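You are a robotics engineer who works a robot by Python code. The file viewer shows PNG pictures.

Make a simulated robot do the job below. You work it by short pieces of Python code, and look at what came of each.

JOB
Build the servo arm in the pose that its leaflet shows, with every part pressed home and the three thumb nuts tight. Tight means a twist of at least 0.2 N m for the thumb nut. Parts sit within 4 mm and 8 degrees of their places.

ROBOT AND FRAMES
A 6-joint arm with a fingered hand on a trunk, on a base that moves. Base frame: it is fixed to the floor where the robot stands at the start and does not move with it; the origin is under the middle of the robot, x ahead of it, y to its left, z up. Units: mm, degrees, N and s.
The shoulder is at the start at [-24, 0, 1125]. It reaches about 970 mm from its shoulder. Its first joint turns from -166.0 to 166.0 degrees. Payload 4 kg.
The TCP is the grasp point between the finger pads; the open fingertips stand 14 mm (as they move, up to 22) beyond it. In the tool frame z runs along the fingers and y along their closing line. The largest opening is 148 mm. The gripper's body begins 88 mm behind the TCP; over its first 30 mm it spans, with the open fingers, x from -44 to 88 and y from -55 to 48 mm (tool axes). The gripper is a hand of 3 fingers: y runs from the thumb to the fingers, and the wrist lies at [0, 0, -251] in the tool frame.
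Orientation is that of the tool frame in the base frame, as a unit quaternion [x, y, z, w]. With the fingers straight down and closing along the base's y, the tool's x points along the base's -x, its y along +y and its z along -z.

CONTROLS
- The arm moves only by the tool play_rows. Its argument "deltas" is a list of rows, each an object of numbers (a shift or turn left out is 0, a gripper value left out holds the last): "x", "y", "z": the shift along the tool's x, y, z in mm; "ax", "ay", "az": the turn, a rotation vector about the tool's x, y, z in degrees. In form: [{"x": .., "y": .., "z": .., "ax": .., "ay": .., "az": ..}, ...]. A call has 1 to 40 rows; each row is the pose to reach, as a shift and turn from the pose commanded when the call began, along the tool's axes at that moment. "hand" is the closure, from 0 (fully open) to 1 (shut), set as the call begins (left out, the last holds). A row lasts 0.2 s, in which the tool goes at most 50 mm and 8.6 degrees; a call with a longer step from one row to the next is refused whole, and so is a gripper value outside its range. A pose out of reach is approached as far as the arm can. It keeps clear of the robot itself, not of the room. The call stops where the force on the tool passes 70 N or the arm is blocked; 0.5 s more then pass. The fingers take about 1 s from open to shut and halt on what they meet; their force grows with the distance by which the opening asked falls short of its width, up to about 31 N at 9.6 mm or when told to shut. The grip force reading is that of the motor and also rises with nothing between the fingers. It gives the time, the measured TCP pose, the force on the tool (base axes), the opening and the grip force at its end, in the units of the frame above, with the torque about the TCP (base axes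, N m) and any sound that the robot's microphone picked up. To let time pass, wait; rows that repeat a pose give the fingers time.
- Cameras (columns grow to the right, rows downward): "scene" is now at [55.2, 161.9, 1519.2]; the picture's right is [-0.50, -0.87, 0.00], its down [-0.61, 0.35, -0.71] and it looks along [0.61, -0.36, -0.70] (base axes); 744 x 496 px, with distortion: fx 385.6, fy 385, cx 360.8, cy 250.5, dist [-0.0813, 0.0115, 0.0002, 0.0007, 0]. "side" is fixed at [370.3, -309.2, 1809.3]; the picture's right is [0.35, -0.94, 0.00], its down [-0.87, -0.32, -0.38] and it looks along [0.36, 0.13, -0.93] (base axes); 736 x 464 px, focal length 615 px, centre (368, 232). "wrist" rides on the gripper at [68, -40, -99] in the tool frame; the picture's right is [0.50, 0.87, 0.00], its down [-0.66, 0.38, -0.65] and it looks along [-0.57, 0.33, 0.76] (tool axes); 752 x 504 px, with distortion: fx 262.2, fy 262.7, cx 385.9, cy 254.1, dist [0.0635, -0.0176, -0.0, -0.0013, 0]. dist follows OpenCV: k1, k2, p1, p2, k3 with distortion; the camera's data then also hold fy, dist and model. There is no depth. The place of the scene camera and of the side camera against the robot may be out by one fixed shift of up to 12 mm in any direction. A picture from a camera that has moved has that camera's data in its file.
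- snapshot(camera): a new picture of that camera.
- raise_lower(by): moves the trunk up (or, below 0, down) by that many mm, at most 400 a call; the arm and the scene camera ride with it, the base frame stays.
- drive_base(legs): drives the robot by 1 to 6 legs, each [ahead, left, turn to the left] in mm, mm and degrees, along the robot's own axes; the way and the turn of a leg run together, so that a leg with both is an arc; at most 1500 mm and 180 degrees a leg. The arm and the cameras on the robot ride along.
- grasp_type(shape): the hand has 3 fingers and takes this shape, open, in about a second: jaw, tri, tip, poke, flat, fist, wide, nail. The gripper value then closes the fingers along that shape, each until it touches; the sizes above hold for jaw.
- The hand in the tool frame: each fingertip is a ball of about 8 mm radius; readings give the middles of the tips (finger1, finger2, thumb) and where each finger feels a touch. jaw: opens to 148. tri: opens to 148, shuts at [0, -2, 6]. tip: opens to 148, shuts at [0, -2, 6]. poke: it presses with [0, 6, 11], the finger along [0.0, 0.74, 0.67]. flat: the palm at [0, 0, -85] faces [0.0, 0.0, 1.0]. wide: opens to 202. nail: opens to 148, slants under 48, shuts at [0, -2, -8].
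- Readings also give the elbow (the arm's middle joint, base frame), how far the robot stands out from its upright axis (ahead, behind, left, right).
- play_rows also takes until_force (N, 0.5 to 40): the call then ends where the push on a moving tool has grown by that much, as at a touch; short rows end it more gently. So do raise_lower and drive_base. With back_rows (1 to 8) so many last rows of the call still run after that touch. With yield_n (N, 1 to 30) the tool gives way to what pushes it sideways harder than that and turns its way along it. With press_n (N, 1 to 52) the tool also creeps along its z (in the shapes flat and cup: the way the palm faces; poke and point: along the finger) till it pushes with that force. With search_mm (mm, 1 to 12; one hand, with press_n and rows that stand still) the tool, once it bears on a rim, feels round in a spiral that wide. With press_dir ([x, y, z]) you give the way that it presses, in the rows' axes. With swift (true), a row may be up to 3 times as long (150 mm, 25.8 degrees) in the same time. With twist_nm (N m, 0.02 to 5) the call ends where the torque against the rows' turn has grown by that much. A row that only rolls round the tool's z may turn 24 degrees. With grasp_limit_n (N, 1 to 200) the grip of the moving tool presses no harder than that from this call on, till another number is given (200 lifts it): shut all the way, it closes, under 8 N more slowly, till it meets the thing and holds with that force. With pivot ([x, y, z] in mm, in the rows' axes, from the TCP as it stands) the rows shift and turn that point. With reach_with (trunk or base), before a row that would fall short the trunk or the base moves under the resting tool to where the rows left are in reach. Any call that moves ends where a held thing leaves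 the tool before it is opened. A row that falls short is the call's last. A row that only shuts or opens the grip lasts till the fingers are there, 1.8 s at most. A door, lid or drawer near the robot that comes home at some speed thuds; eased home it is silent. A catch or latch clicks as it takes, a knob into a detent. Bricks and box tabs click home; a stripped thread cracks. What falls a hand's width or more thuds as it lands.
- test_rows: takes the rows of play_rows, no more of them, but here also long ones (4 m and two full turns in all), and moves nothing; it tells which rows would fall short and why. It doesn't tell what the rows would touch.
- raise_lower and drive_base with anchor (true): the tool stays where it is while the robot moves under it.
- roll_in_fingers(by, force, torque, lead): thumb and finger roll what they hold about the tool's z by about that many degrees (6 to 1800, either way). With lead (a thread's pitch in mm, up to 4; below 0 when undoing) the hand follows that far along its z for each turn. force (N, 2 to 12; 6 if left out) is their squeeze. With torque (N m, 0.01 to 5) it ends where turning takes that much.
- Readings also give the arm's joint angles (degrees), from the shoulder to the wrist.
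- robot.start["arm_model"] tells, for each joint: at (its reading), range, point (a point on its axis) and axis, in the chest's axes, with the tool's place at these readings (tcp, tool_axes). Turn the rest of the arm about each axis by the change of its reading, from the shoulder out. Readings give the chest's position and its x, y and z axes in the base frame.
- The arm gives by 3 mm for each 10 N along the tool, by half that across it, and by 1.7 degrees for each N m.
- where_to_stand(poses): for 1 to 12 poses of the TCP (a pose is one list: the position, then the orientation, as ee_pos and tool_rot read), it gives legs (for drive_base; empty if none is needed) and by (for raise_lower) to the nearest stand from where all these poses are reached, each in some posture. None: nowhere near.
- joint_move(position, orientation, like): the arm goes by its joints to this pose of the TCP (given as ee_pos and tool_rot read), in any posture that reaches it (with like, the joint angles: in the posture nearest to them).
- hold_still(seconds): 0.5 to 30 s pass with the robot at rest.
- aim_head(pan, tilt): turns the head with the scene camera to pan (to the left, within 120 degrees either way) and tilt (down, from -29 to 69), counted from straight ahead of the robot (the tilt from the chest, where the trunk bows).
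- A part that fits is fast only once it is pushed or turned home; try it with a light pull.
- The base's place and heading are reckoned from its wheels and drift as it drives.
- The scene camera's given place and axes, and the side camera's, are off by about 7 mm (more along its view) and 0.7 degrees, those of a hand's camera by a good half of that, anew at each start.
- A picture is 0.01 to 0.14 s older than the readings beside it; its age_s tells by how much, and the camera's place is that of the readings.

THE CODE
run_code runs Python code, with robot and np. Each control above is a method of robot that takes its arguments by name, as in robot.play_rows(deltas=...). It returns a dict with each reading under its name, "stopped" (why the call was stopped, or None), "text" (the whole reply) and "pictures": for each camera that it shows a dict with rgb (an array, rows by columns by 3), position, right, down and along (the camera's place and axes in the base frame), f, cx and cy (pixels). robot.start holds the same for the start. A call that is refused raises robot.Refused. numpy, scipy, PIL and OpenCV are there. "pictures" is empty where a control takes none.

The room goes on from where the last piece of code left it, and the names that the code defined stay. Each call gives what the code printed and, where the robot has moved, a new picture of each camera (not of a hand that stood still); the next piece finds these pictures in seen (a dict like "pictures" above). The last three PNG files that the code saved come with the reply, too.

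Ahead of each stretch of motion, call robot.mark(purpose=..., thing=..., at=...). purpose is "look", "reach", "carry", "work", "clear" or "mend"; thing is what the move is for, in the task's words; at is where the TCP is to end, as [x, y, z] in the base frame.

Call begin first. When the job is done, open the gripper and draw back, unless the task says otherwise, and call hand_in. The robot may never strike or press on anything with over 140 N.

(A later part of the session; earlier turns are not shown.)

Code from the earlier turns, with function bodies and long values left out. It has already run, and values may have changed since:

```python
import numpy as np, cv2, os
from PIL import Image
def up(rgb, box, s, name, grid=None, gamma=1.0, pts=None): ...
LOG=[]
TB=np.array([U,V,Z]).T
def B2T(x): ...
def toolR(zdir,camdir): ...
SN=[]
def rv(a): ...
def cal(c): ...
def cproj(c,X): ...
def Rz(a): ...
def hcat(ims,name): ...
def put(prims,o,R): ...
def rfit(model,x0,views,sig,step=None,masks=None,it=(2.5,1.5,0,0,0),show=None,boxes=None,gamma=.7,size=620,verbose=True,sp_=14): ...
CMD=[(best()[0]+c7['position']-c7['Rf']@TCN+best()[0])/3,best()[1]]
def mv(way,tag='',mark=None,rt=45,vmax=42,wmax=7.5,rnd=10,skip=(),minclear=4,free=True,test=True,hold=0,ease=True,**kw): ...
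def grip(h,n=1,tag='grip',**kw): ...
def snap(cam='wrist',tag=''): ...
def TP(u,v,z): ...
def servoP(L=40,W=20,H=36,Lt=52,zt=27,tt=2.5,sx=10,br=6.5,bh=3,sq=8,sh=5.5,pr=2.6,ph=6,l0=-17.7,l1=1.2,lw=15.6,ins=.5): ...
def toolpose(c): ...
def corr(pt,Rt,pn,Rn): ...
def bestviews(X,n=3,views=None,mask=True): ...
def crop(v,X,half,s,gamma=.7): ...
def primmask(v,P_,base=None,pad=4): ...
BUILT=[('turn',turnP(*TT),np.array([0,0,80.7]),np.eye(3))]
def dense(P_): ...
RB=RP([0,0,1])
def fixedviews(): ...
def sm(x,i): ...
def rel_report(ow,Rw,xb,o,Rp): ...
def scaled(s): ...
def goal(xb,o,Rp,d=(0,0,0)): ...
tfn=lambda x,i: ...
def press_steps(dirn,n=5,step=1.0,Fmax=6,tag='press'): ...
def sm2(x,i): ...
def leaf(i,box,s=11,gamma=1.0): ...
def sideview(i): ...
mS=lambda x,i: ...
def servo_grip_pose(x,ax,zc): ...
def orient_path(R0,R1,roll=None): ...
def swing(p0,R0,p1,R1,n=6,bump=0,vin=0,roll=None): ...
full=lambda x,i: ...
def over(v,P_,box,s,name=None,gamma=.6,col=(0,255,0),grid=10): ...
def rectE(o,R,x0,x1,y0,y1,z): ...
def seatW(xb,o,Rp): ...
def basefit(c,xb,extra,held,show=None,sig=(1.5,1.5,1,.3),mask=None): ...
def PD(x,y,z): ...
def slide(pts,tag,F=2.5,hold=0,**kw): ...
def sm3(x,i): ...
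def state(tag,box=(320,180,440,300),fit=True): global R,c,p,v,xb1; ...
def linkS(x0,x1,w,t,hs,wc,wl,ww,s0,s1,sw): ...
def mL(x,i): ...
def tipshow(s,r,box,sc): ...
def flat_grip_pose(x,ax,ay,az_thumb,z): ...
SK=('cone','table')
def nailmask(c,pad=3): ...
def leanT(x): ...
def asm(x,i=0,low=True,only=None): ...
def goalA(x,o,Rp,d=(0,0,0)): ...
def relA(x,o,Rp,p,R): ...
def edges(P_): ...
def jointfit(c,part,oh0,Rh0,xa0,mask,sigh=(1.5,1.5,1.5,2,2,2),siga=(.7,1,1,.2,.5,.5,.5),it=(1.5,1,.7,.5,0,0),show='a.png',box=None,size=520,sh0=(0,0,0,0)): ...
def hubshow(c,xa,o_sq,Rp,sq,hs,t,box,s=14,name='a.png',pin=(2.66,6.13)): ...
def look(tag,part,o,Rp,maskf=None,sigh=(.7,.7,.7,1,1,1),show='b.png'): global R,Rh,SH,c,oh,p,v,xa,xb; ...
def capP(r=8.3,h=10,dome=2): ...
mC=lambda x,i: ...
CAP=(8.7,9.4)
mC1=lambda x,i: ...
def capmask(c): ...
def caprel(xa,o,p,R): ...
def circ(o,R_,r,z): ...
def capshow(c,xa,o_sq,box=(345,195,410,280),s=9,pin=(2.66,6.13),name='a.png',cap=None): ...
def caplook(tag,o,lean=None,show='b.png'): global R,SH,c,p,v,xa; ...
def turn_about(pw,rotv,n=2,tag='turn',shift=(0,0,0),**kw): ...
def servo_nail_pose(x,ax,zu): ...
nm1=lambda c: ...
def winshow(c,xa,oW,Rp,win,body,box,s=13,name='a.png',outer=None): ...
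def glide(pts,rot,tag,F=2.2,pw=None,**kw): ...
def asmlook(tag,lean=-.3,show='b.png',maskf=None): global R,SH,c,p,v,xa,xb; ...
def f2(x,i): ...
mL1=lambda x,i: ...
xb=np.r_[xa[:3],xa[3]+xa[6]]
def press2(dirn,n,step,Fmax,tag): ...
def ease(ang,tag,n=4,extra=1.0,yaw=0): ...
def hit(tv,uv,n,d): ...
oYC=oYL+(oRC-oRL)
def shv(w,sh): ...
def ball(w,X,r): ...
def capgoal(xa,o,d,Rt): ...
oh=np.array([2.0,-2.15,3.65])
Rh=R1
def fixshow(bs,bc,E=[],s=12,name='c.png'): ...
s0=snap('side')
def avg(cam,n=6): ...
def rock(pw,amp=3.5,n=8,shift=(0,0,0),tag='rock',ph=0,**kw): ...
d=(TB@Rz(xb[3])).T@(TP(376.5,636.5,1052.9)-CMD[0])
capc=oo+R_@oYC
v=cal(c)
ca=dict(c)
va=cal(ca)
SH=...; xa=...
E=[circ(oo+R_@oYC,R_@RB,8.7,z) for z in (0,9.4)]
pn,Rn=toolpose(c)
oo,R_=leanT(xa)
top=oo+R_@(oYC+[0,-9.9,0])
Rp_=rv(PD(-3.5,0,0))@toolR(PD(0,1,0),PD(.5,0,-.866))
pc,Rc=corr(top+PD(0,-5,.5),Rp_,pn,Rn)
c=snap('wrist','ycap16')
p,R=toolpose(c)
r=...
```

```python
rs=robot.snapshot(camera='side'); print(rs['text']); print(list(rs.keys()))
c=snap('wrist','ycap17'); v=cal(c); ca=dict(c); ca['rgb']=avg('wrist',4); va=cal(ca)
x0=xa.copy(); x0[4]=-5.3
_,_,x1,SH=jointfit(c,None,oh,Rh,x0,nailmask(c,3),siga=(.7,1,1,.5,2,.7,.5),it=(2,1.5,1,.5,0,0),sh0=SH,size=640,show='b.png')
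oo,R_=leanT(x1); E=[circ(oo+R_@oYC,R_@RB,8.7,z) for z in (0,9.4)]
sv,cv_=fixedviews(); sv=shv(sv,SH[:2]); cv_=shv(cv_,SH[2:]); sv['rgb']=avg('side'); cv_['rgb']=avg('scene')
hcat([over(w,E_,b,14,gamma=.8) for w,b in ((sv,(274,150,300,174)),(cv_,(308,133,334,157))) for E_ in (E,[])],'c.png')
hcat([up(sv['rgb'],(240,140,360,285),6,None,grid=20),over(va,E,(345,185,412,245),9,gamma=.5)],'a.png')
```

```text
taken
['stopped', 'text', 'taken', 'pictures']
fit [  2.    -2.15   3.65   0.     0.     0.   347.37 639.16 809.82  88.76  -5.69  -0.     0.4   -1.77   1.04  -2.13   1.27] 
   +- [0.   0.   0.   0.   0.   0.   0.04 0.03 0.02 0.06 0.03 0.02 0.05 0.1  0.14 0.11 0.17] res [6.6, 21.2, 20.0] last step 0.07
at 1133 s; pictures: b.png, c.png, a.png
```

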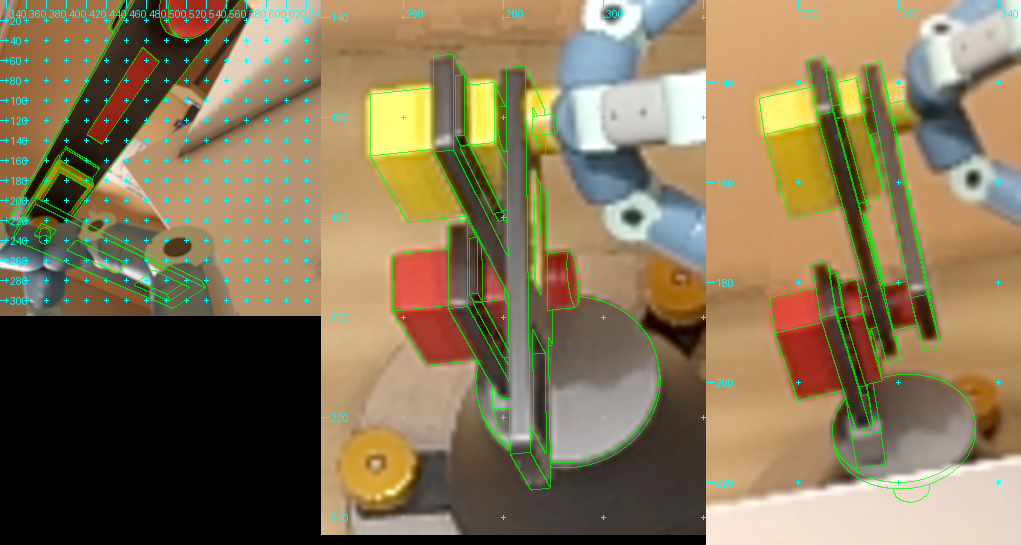

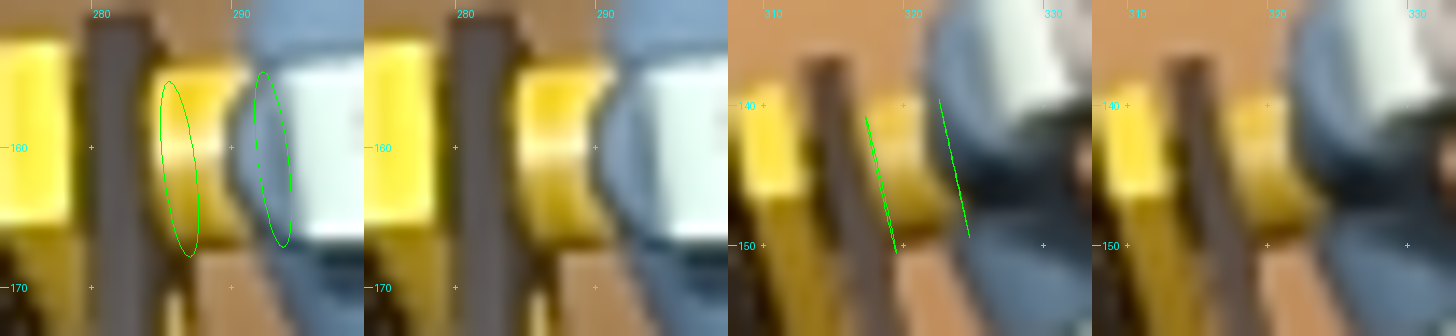

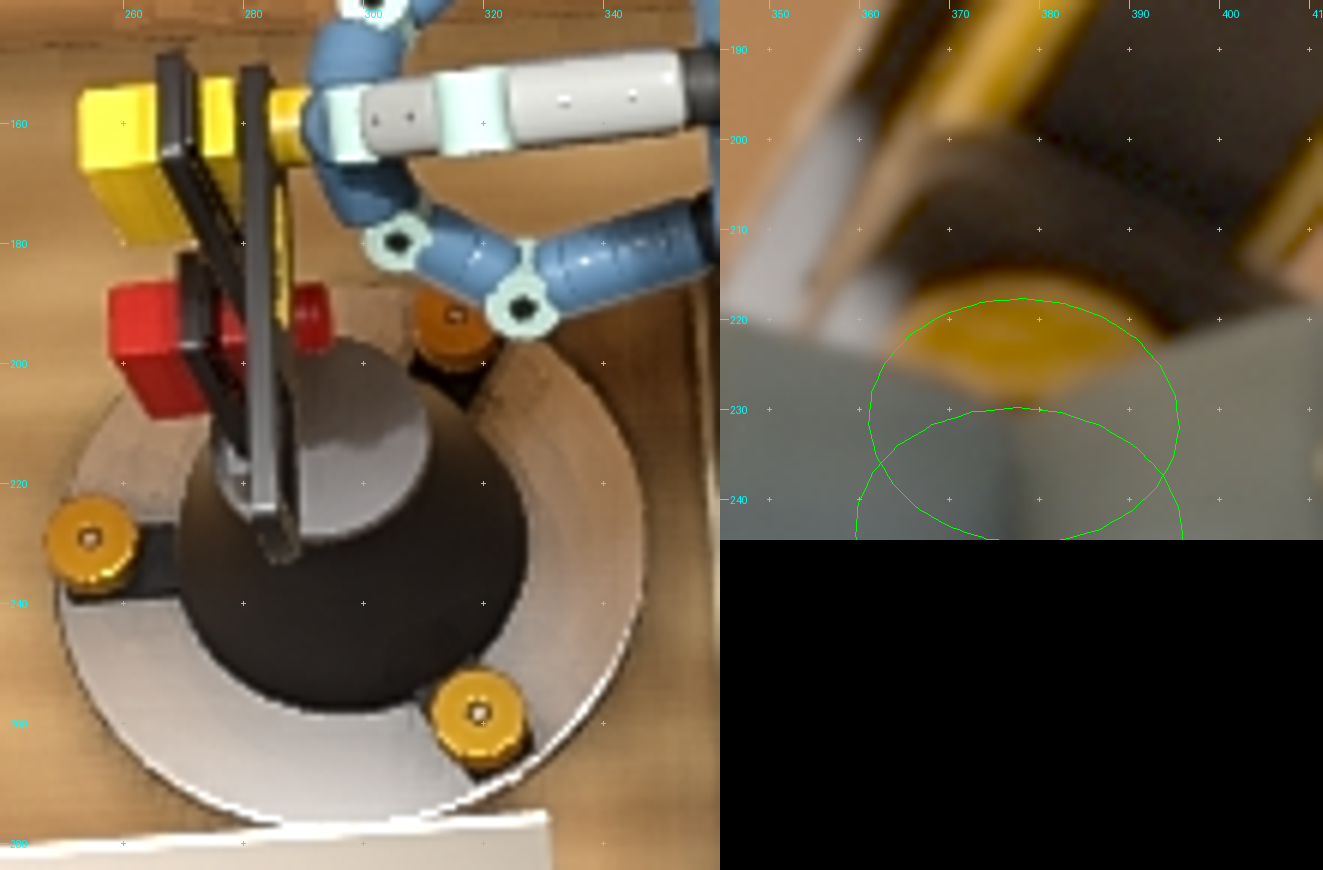

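```python
for i in (0,2,4,6): print(i,SN[i]['cam'],SN[i]['tag'])
im=leaf(2,(0,0,1,1),1) if False else None
```

```text
0 wrist D
2 wrist A
4 wrist B
6 wrist C
at 1133 s; pictures: none, as the robot has not moved
```

```python
hcat([Image.fromarray(SN[0]['rgb']),Image.fromarray(SN[2]['rgb'])],'a.png'); hcat([Image.fromarray(SN[4]['rgb']),Image.fromarray(SN[6]['rgb'])],'b.png')
```

```text
at 1133 s; pictures: a.png, b.png
```

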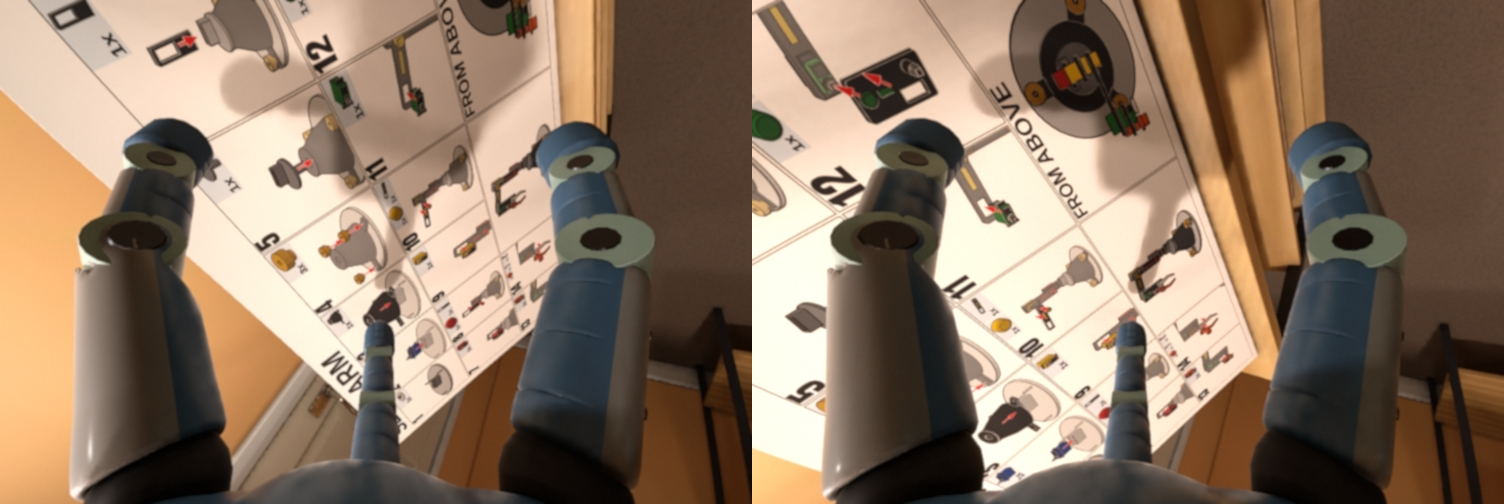

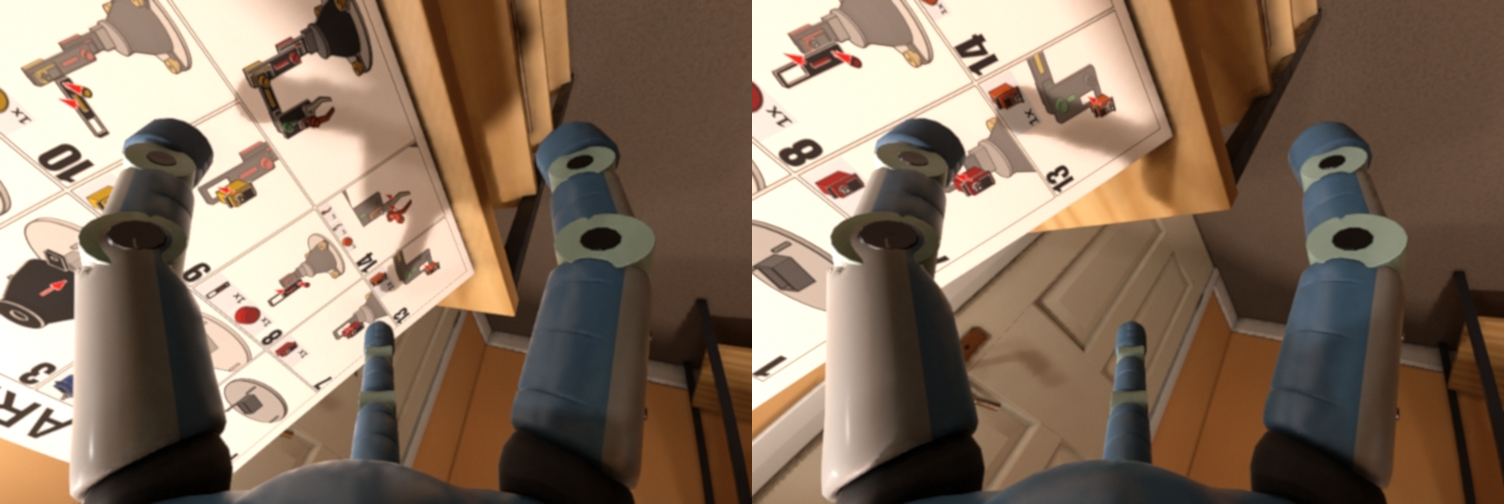

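```python
print([(i,LOG[i]['tag'],B2T(LOG[i]['wrist_force']).round(1)) for i in (26,27,28,31,32,62,63,449,450,451)])
r=press2(PD(0,1,.25),4,.8,7.0,'ycap_press'); print(r['fingertips'],r.get('touch'))
s1=snap('side'); hcat([up(s['rgb'],(240,140,360,285),5,None,grid=20) for s in (s0,s1)],'a.png')
```

```text
[(26, 'blue7', array([1.3, 3. , 0.2])), (27, 'blue8', array([ 0. , -0.9, -0.2])), (28, 'blue9', array([ 0.3,  0.3, -2.7])), (31, 'blue9', array([ 2.7, -2.8, 14. ])), (32, 'rel', array([ 0.5, -0.3,  0. ])), (62, 'over', array([-0.5, -0.2,  0.8])), (63, 'touch', array([-0.5, -0.2,  1.3])), (449, 'turn_carry', array([-0.1, -0.7, -0.8])), (450, 'turn_in', array([-1.1,  0.2,  0.8])), (451, 'wiggle', array([-0.3, -1.8,  5.3]))]
went 1.0 F 5.8 [ 5.7  0.6 -0.6] [ 5.7  0.6 -0.6]  
went 1.2 F 5.7 [ 5.7 -0.6  0. ] [ 5.7 -0.6  0. ]  
went 2.2 F 6.3 [6.6 0.  1.2] [6.6 0.  1.2]  
went 2.6 F 5.5 [5.5 0.3 0. ] [5.5 0.3 0. ]  
[[6.0, 3.5, -8.1], [-5.7, 3.5, -7.5], [-0.6, -6.0, -8.3]] None
at 1135 s; pictures: scene, wrist, side, a.png
```

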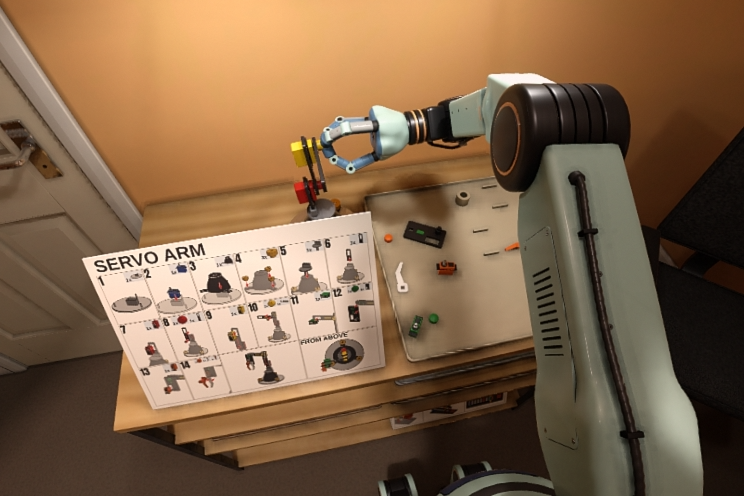

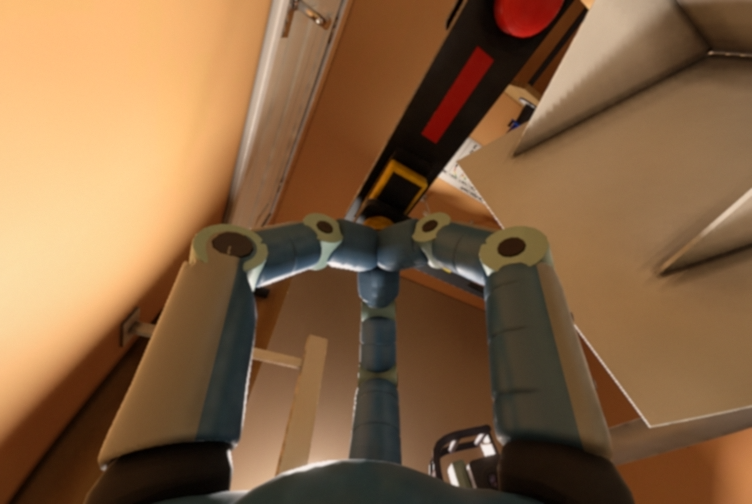

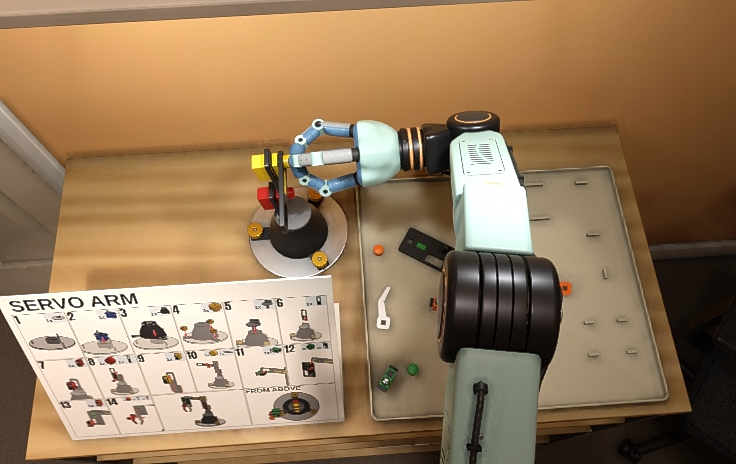

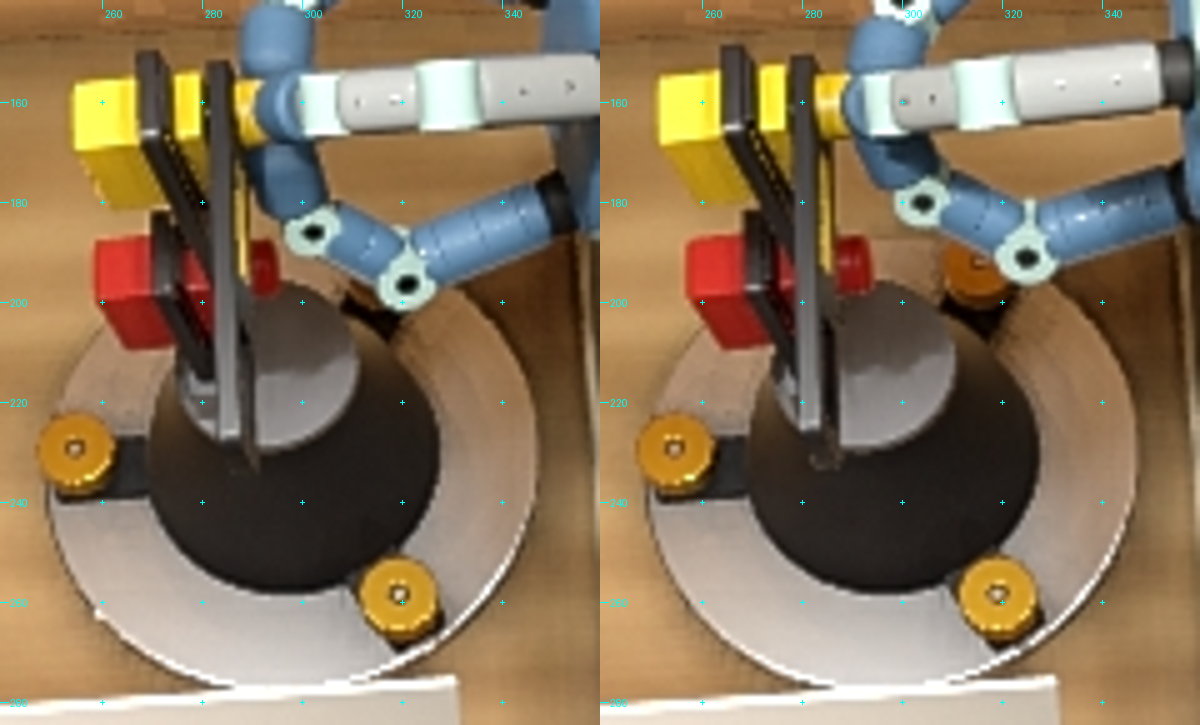

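```python
robot.mark(purpose='work',thing='yellow cap (light pull to try it)',at=[float(x) for x in TP(377,638,1052.5)])
Rq=toolR(PD(0,1,0),PD(.5,0,-.866))
d=(TB@Rz(xb[3])).T@(TP(388.5,638,1052.6)-CMD[0]); print(d)
r=glide([d*t for t in (.06,.14,.26,.42,.6,.76,.9,1)],(3.5,0,0),'ycap_ease',F=None); print(r.get('heard'))
r=grip(.85,3,tag='ycap_open')
c=snap('wrist','ycap18'); v=cal(c); p,R=toolpose(c); oo,R_=leanT(xa)
_,_,xa,SH=jointfit(c,None,oh,Rh,xa,primmask(v,put(capP(*CAP),oo+R_@oYC,R_@RB),nailmask(c,2),3),siga=(.7,1,1,.5,1,.7,.5),it=(2,1.5,1,.5,0,0),sh0=SH,size=640,show='b.png')
oo,R_=leanT(xa); print('TCP minus seat',(R_.T@(p-oo)-oYC).round(1)); E=[circ(oo+R_@oYC,R_@RB,8.7,z) for z in (0,9.4)]
hcat([over(v,E,(340,195,412,275),9,gamma=.5),over(v,[],(340,195,412,275),9,gamma=.5)],'a.png')
```

```text
[ -0.25 -28.71  -5.57]
[ycap_ease] t=1137.3 T [ 389.25  637.6  1053.3 ] dev [ 0.75 -0.4   0.7 ] F(T) [ 1.4 -1.  -0.3] M(T) [ 0.05 -0.02  0.02] open 0.3 grip 6.0 q [  9  58  65  83 100 139]
   SOUND snap
   went (plate XYZ) [  0.2 -25.4  -5.3] [[6.0, 3.5, -8.1], [-5.7, 3.5, -7.5], [-0.6, -6.0, -8.3]] None
snap
[ycap_open] t=1138.6 T [ 389.19  637.57 1053.35] dev [ 0.69 -0.43  0.75] F(T) [ 0.4  0.4 -0.2] M(T) [-0.01 -0.   -0.02] open 21.6 grip 0.0 q [  9  58  65  83 100 139]
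   meanF(T) [-0.07  0.35  0.03]
   tips [[15.8, 9.7, -8.7], [-16.4, 9.4, -7.2], [-0.5, -19.3, -8.5]] touch None
fit [  2.    -2.15   3.65   0.     0.     0.   347.39 638.89 809.79  89.02   0.92  -0.17   0.1   -1.79   0.67  -1.55   0.86] 
   +- [0.   0.   0.   0.   0.   0.   0.04 0.03 0.02 0.06 0.03 0.02 0.05 0.09 0.12 0.1  0.16] res [7.0, 17.4, 18.9] last step 0.06
TCP minus seat [ -0.2 -14.3   0.4]
at 1139 s; pictures: scene, wrist, side, b.png, a.png
```

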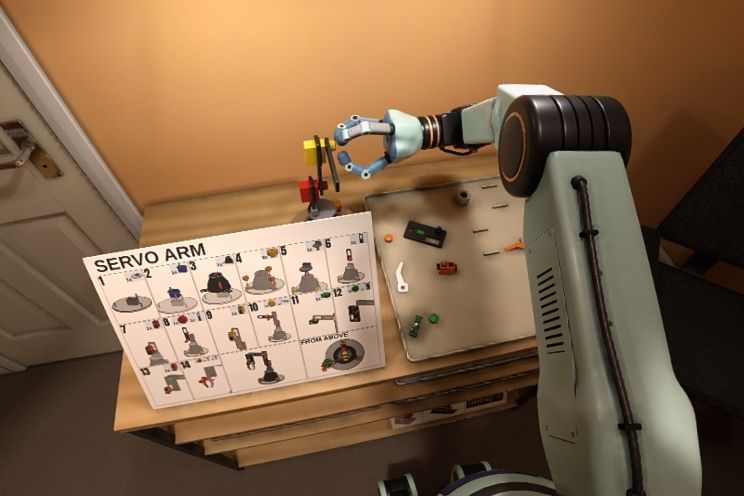

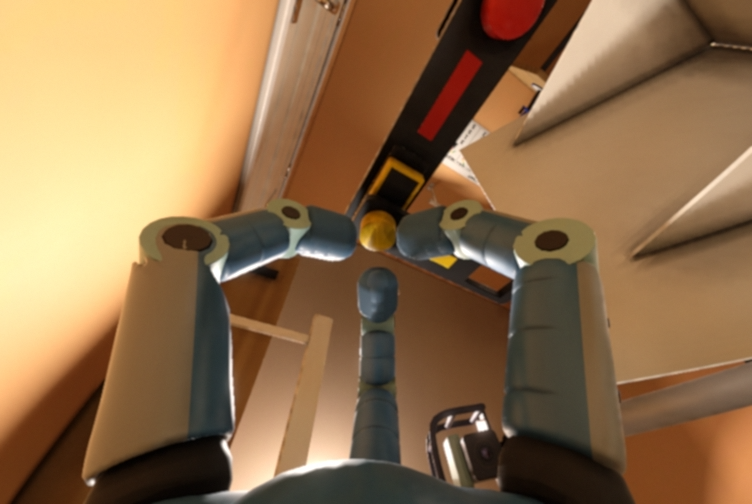

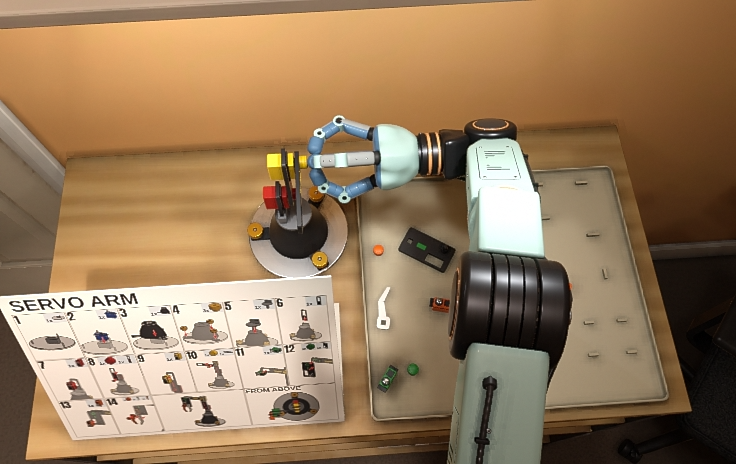

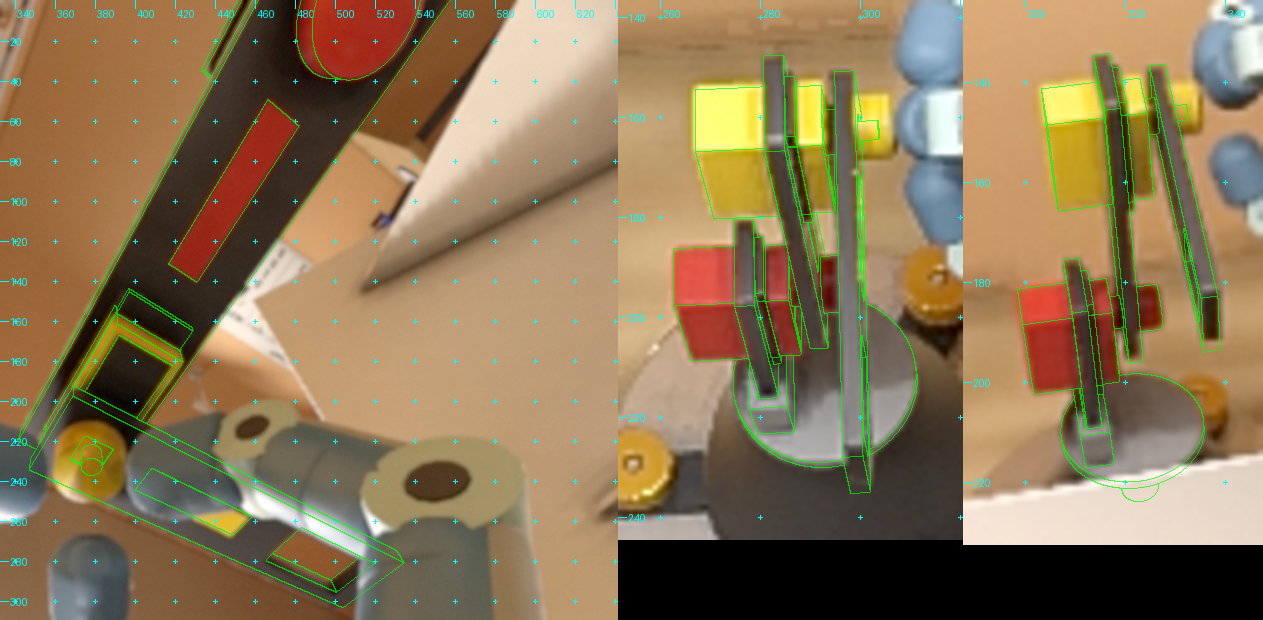

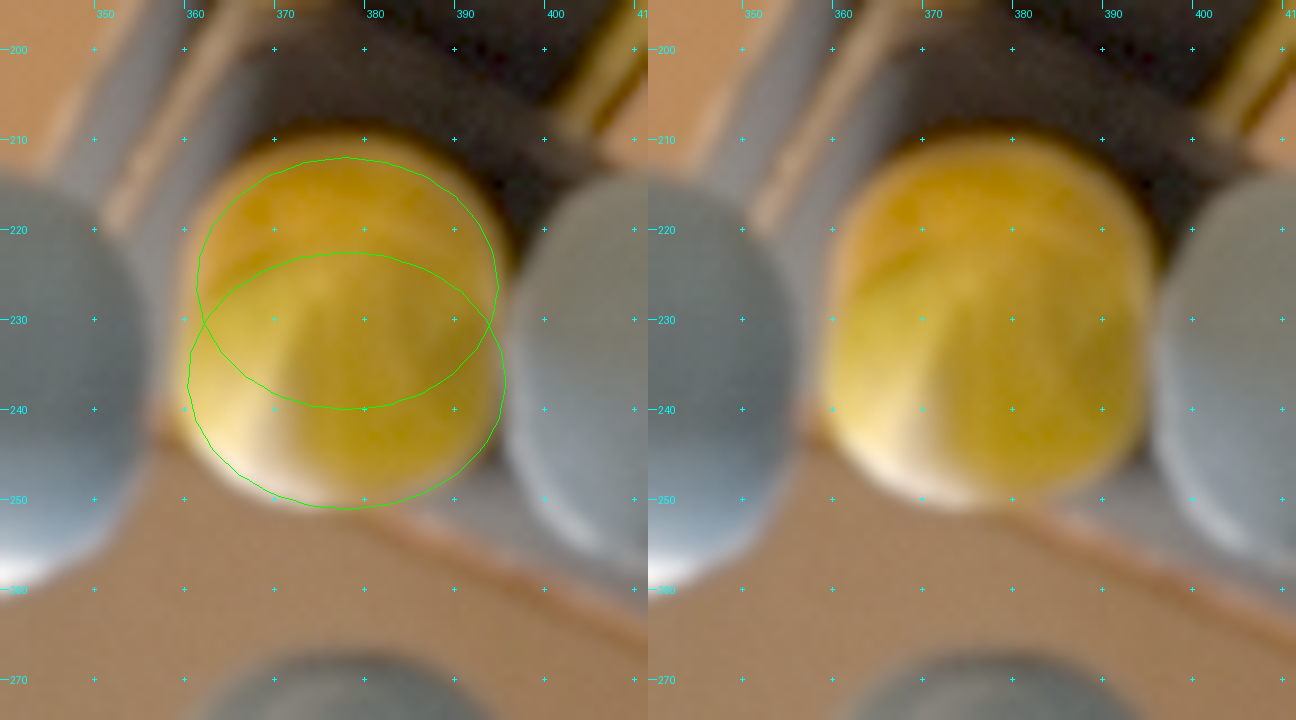

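```python
r=slide([(0.1,4,-.2),(0.2,8,-.4),(0.2,11,-.4),(0.2,12.3,-.4)],'ycap_regrip',F=None)
r=grip(.96,2,grasp_limit_n=6)
sA=snap('side'); cA=snap('wrist','pullA')
r=press2(PD(0,-1,-.2),4,1.1,1.7,'ycap_pull'); print(r['fingertips'],r.get('touch'))
sB=snap('side'); cB=snap('wrist','pullB')
hcat([up(s['rgb'],(260,145,320,200),10,None,grid=10) for s in (sA,sB)],'a.png'); hcat([up(s['rgb'],(340,180,412,275),8,None,grid=10,gamma=.5) for s in (cA,cB)],'b.png')
```

```text
[ycap_regrip] t=1139.6 T [ 376.52  637.81 1051.46] dev [ 0.32 -0.49 -0.74] F(T) [-0.1 -0.5 -0.3] M(T) [ 0.01  0.02 -0.03] open 21.6 grip 0.0 q [  8  58  66  84  99 139]
   went (plate XYZ) [ 0.1 12.7 -1.9]
[grip] t=1140.5 T [ 376.55  637.57 1051.81] dev [ 0.34 -0.73 -0.39] F(T) [ 0.9  0.  -0.3] M(T) [-0.01  0.    0.03] open 15.1 grip 4.6 q [  8  57  66  84  99 139]
   meanF(T) [-0.28 -0.03  0.08]
   tips [[12.2, 6.6, -8.7], [-12.4, 6.7, -7.9], [-0.7, -14.9, -10.1]] touch [[8.1, 3.5, -5.9], [-7.0, 4.4, -5.5], [-0.3, -9.1, -4.5]]
went 1.0 F 0.9 [-0.9 -0.7  0.3] [-0.9 -0.7  0.3]  
went 1.9 F -0.2 [0.2 0.7 0.1] [0.2 0.7 0.1]  
went 2.8 F 0.4 [-0.5 -0.3 -0.6] [-0.5 -0.3 -0.6]  
went 3.2 F 0.0 [-0.1  0.  -0.4] [-0.1  0.  -0.4]  
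[[11.5, 7.5, -7.6], [-12.2, 8.2, -8.7], [-0.7, -14.9, -10.1]] [[7.0, 3.4, -2.8], [-7.9, 4.1, -1.6], [0.5, -10.4, -2.4]]
at 1143 s; pictures: scene, wrist, side, a.png, b.png
```

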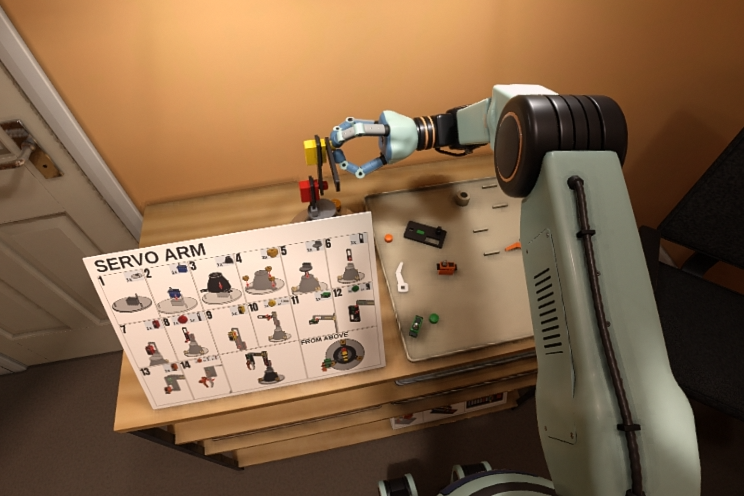

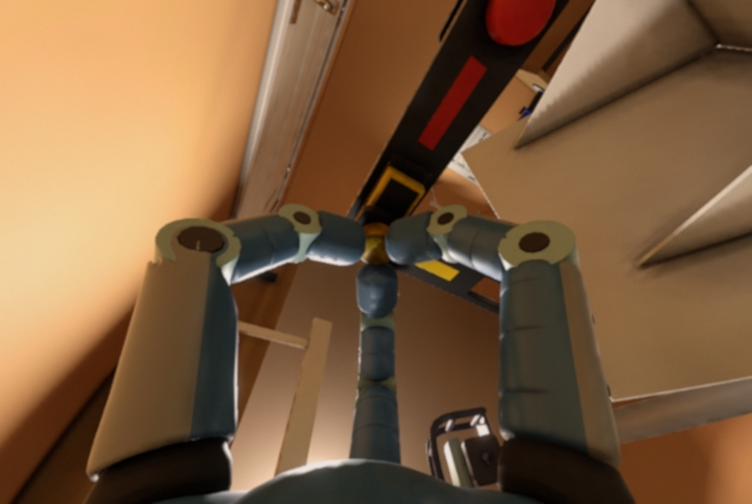

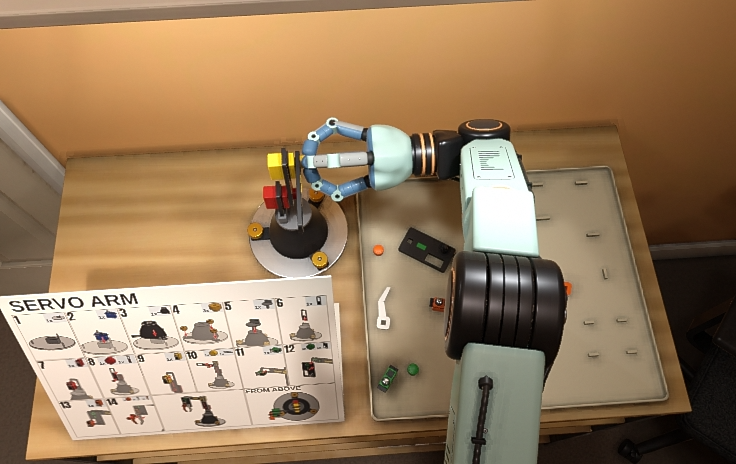

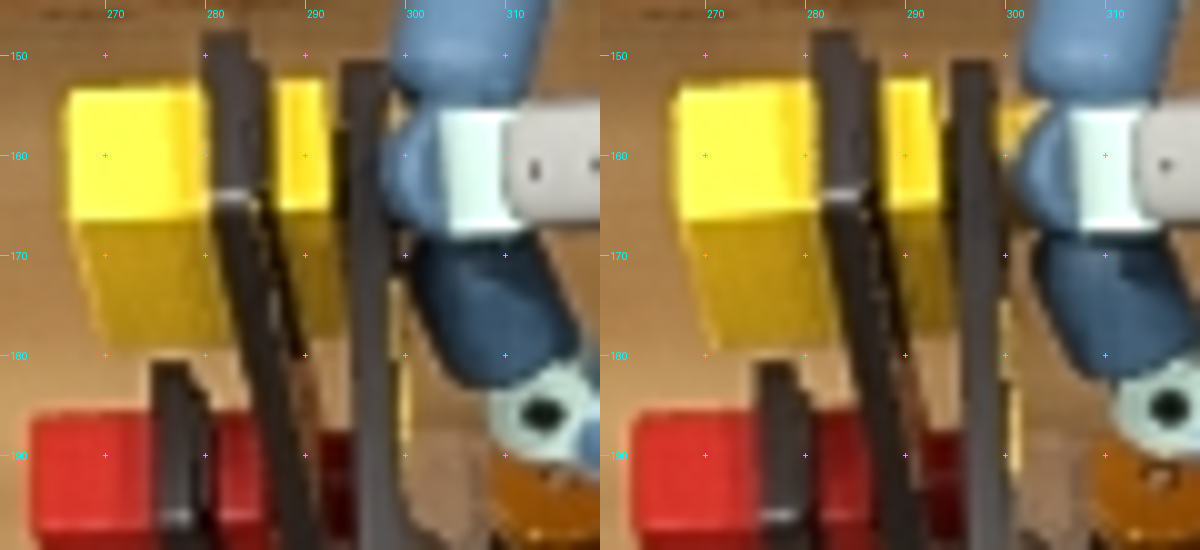

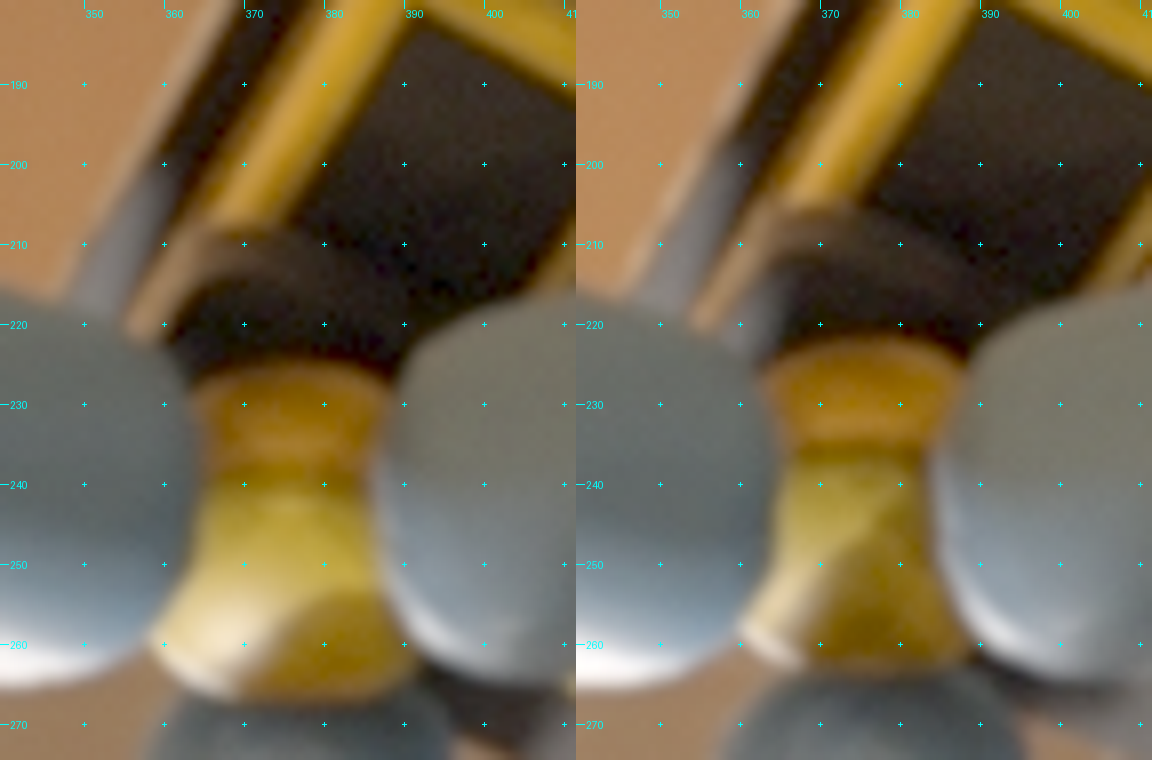

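```python
BUILT.append(('ycap',capP(*CAP),oYC.copy(),RB))
ims=[]
for i in (306,309,310,311,312):
    w=cal(SN[i]); ims.append(crop(w,TP(580,483,822)[None],55,3.4,.7))
hcat(ims[1:],'a.png')
sv,cv_=fixedviews(); sv['rgb']=avg('side'); cv_['rgb']=avg('scene')
hcat([crop(w,TP(*q)[None],26,8,.8) for q in ((482,374,820),) for w in (sv,cv_)]+[crop(w,TP(580,483,820)[None],26,8,.8) for w in (cv_,)],'b.png')
```

```text
at 1143 s; pictures: a.png, b.png
```

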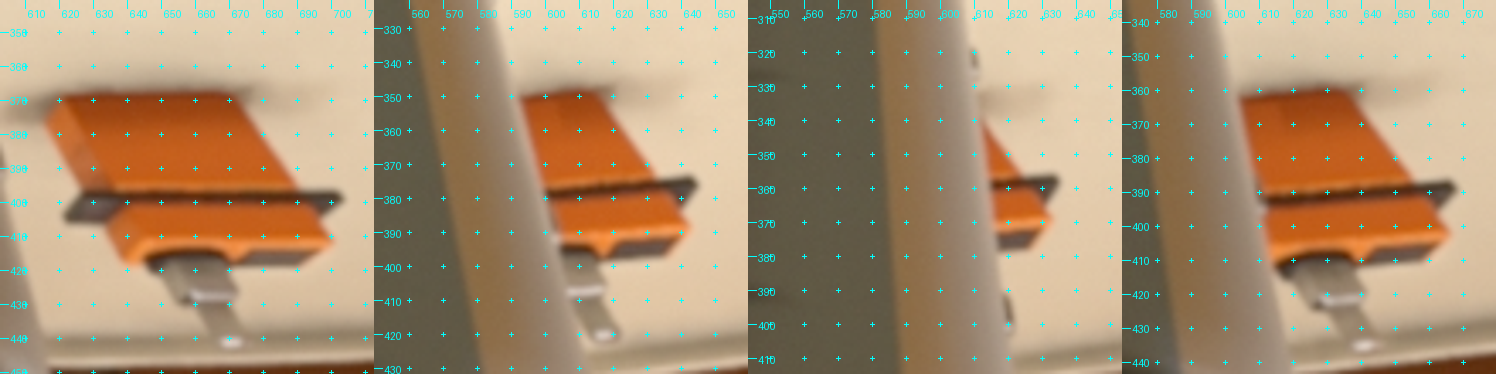

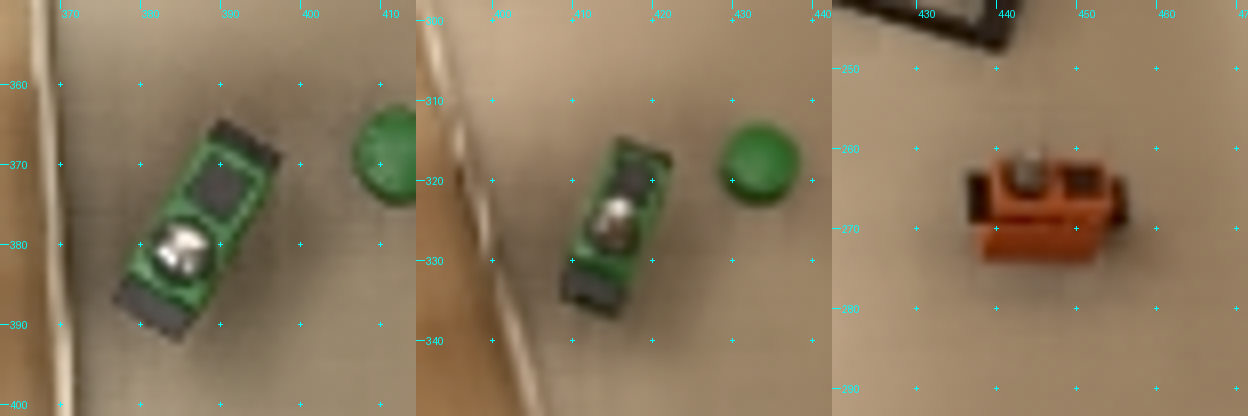

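```python
print([(s['id'],s['cam'],s['tag']) for s in SN[300:312]])
print(bestviews(TP(580,483,822),6,[s for s in SN if s['cam']=='wrist' and 'pf' in s]))
print(bestviews(TP(482,374,822),6,[s for s in SN if s['cam']=='wrist' and 'pf' in s]))
```

```text
[(300, 'scene', 'ylink_press'), (301, 'wrist', 'asm10'), (302, 'side', 'ylink_off'), (303, 'scene', 'ylink_off'), (304, 'side', 'ylink_off'), (305, 'scene', 'ylink_off'), (306, 'wrist', 'to_ycap'), (307, 'wrist', 'ycap0'), (308, 'side', 'to_ycap'), (309, 'wrist', 'ycap1'), (310, 'wrist', 'ycap2'), (311, 'wrist', 'ycap3')]
[(np.float64(189.64632917960904), 17, 157, np.float64(0.76), [578.0, 168.0]), (np.float64(215.7644611807632), 18, 193, np.float64(0.85), [534.0, 137.0]), (np.float64(243.47017287964604), 15, 225, np.float64(0.89), [520.0, 110.0]), (np.float64(572.2365751365926), 134, 275, np.float64(0.35), [697.0, 381.0]), (np.float64(598.9101540998357), 129, 297, np.float64(0.37), [676.0, 377.0]), (np.float64(616.2372408249786), 133, 289, np.float64(0.34), [623.0, 389.0])]
[(np.float64(448.46957355807456), 103, 270, np.float64(0.48), [32.0, 321.0]), (np.float64(451.6037251918674), 98, 272, np.float64(0.48), [40.0, 327.0]), (np.float64(453.1468625415963), 99, 273, np.float64(0.48), [44.0, 328.0]), (np.float64(454.4555814973964), 100, 273, np.float64(0.48), [42.0, 327.0]), (np.float64(455.798616603397), 101, 273, np.float64(0.48), [40.0, 329.0]), (np.float64(455.798616603397), 102, 273, np.float64(0.48), [40.0, 329.0])]
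at 1143 s; pictures: none, as the robot has not moved
```

```python
def mSS(x,i):
    P_=put(servoP(*x[4:21]),TP(x[0],x[1],805.8),TB@Rz(x[3]))
    if i>=2: P_=put(P_,VW[i]['right']*x[21+2*(i-2)]+VW[i]['down']*x[22+2*(i-2)],np.eye(3))
    return P_
VW=[cal(SN[17]),cal(SN[309]),cal(SN[18]),cal(SN[306]),cv_]
S0=np.array([29.6,15,28,39,20,2.3,7,6.2,4,8,4.7,2.66,6.1,-13,-1,11.5,.26])
x0=np.r_[580,483,0,180,S0,np.zeros(6)]
hcat([over(w,[rectE(TP(580,483,805.8),TB,-15,15,-7.5,7.5,z) for z in (0,28)],tuple(cproj(w,TP(580,483,826)[None])[0].repeat(2)[[0,2,1,3]]+np.array([-1,-1,1,1])*h),400/2/h) for w,h in zip(VW[:3],(70,60,60))],'a.png')
```

```text
at 1143 s; pictures: a.png
```

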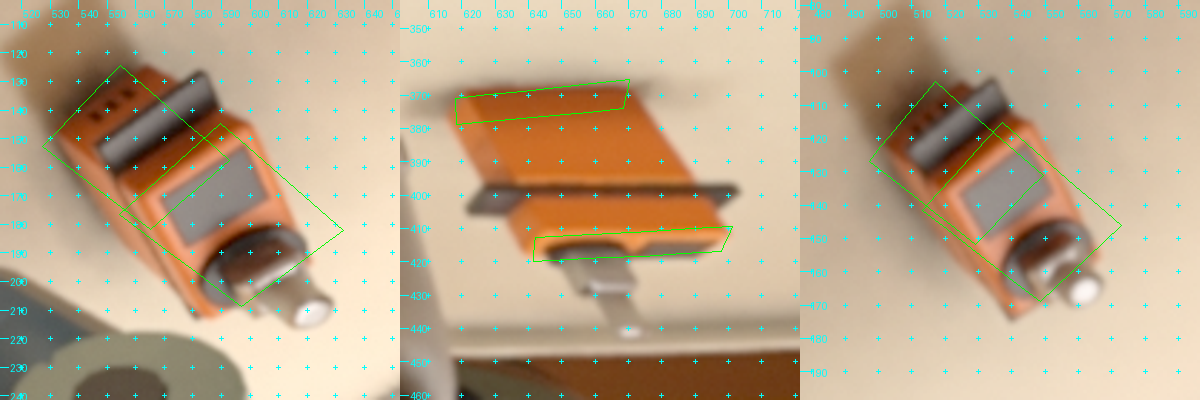

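```python
VW=[cal(SN[17]),cal(SN[309]),cal(SN[18]),cal(SN[15]),cv_]
def mSS(x,i):
    P_=put(servoP(*x[4:21]),TP(x[0],x[1],805.8+x[2]),TB@Rz(x[3]))
    if i>=1: P_=put(P_,VW[i]['right']*x[21+2*(i-1)]+VW[i]['down']*x[22+2*(i-1)],np.eye(3))
    return P_
x0=np.r_[579,484,0,165,S0,np.zeros(8)]
x=rfit(mSS,x0,VW,[3,3,.7,8]+[.3,.3,2,2,2,.6,1,.7,1,.7,1,.3,1,2,2,1.5,.1]+[1.2]*6+[2,2],step=[.25,.25,.25,.5]+[.25]*17+[.3]*8,it=(3,2.5,2,1.5,1,.7,.5,0,0),show='a.png',size=300)
SS=x[4:21].copy(); xO=x[:4].copy(); print(SS,xO)
```

```text
fit [578.96 484.06  -0.61 165.73  30.    14.67  29.    38.35  18.83   3.77   6.92   6.59   2.07   7.72   5.49   2.43   7.41 -12.98  -1.85  11.05   0.25
   0.31   0.34   0.48  -0.1    0.43  -0.2    0.54   0.51] 
   +- [0.06 0.02 0.13 0.07 0.08 0.06 0.12 0.09 0.14 0.11 0.05 0.03 0.08 0.06 0.09 0.04 0.09 0.11 0.08 0.07 0.03 0.13 0.08 0.04 0.04 0.04 0.05 0.24 0.21] res [10.0, 11.8, 8.9, 9.3, 8.0] last step 0.1
[ 30.    14.67  29.    38.35  18.83   3.77   6.92   6.59   2.07   7.72   5.49   2.43   7.41 -12.98  -1.85  11.05   0.25] [578.96 484.06  -0.61 165.73]
at 1143 s; pictures: a.png
```

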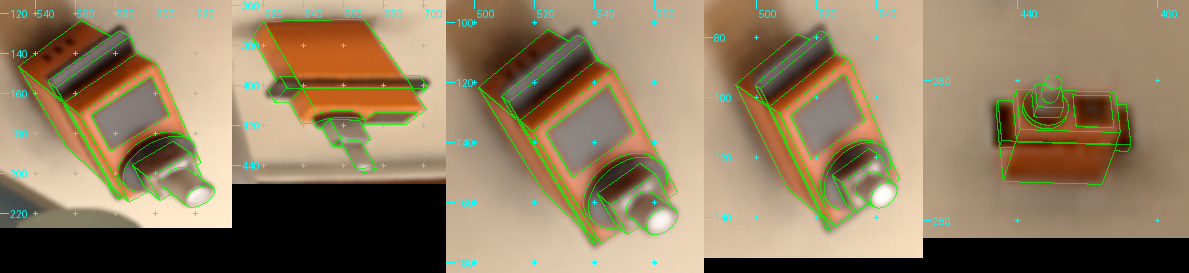

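```python
x0=x.copy(); x0[9]=2.5; x0[8]=19.8; x0[12]=3.3; x0[14]=5; x0[16]=6.5; x0[2]=0; x0[6]=28.4
x=rfit(mSS,x0,VW,[3,3,.4,8]+[.3,.3,2,2,1,.05,1,.7,.5,.7,.5,.3,.5,2,2,1.5,.1]+[1.2]*6+[2,2],step=[.25,.25,.25,.5]+[.25]*17+[.3]*8,it=(1.5,1,.7,.5,0,0),show='t.png',size=600)
im=Image.open('t.png'); im.crop((0,0,min(im.width,1500),im.height)).save('a.png')
SS=x[4:21].copy(); xO=x[:4].copy(); print(SS,xO)
```

```text
fit [579.09 484.08  -0.37 165.73  29.9   14.75  28.87  38.83  19.54   2.59   6.94   6.57   2.1    7.71   5.43   2.21   7.19 -12.97  -1.82  11.06   0.25
   0.09   0.21   0.52  -0.1    0.45  -0.19   0.44   0.58] 
   +- [0.07 0.02 0.13 0.07 0.08 0.06 0.11 0.08 0.12 0.05 0.04 0.03 0.08 0.06 0.09 0.04 0.08 0.1  0.09 0.07 0.03 0.13 0.08 0.04 0.04 0.04 0.05 0.21 0.22] res [10.2, 11.0, 8.8, 9.1, 8.0] last step 0.12
[ 29.9   14.75  28.87  38.83  19.54   2.59   6.94   6.57   2.1    7.71   5.43   2.21   7.19 -12.97  -1.82  11.06   0.25] [579.09 484.08  -0.37 165.73]
at 1143 s; pictures: a.png
```

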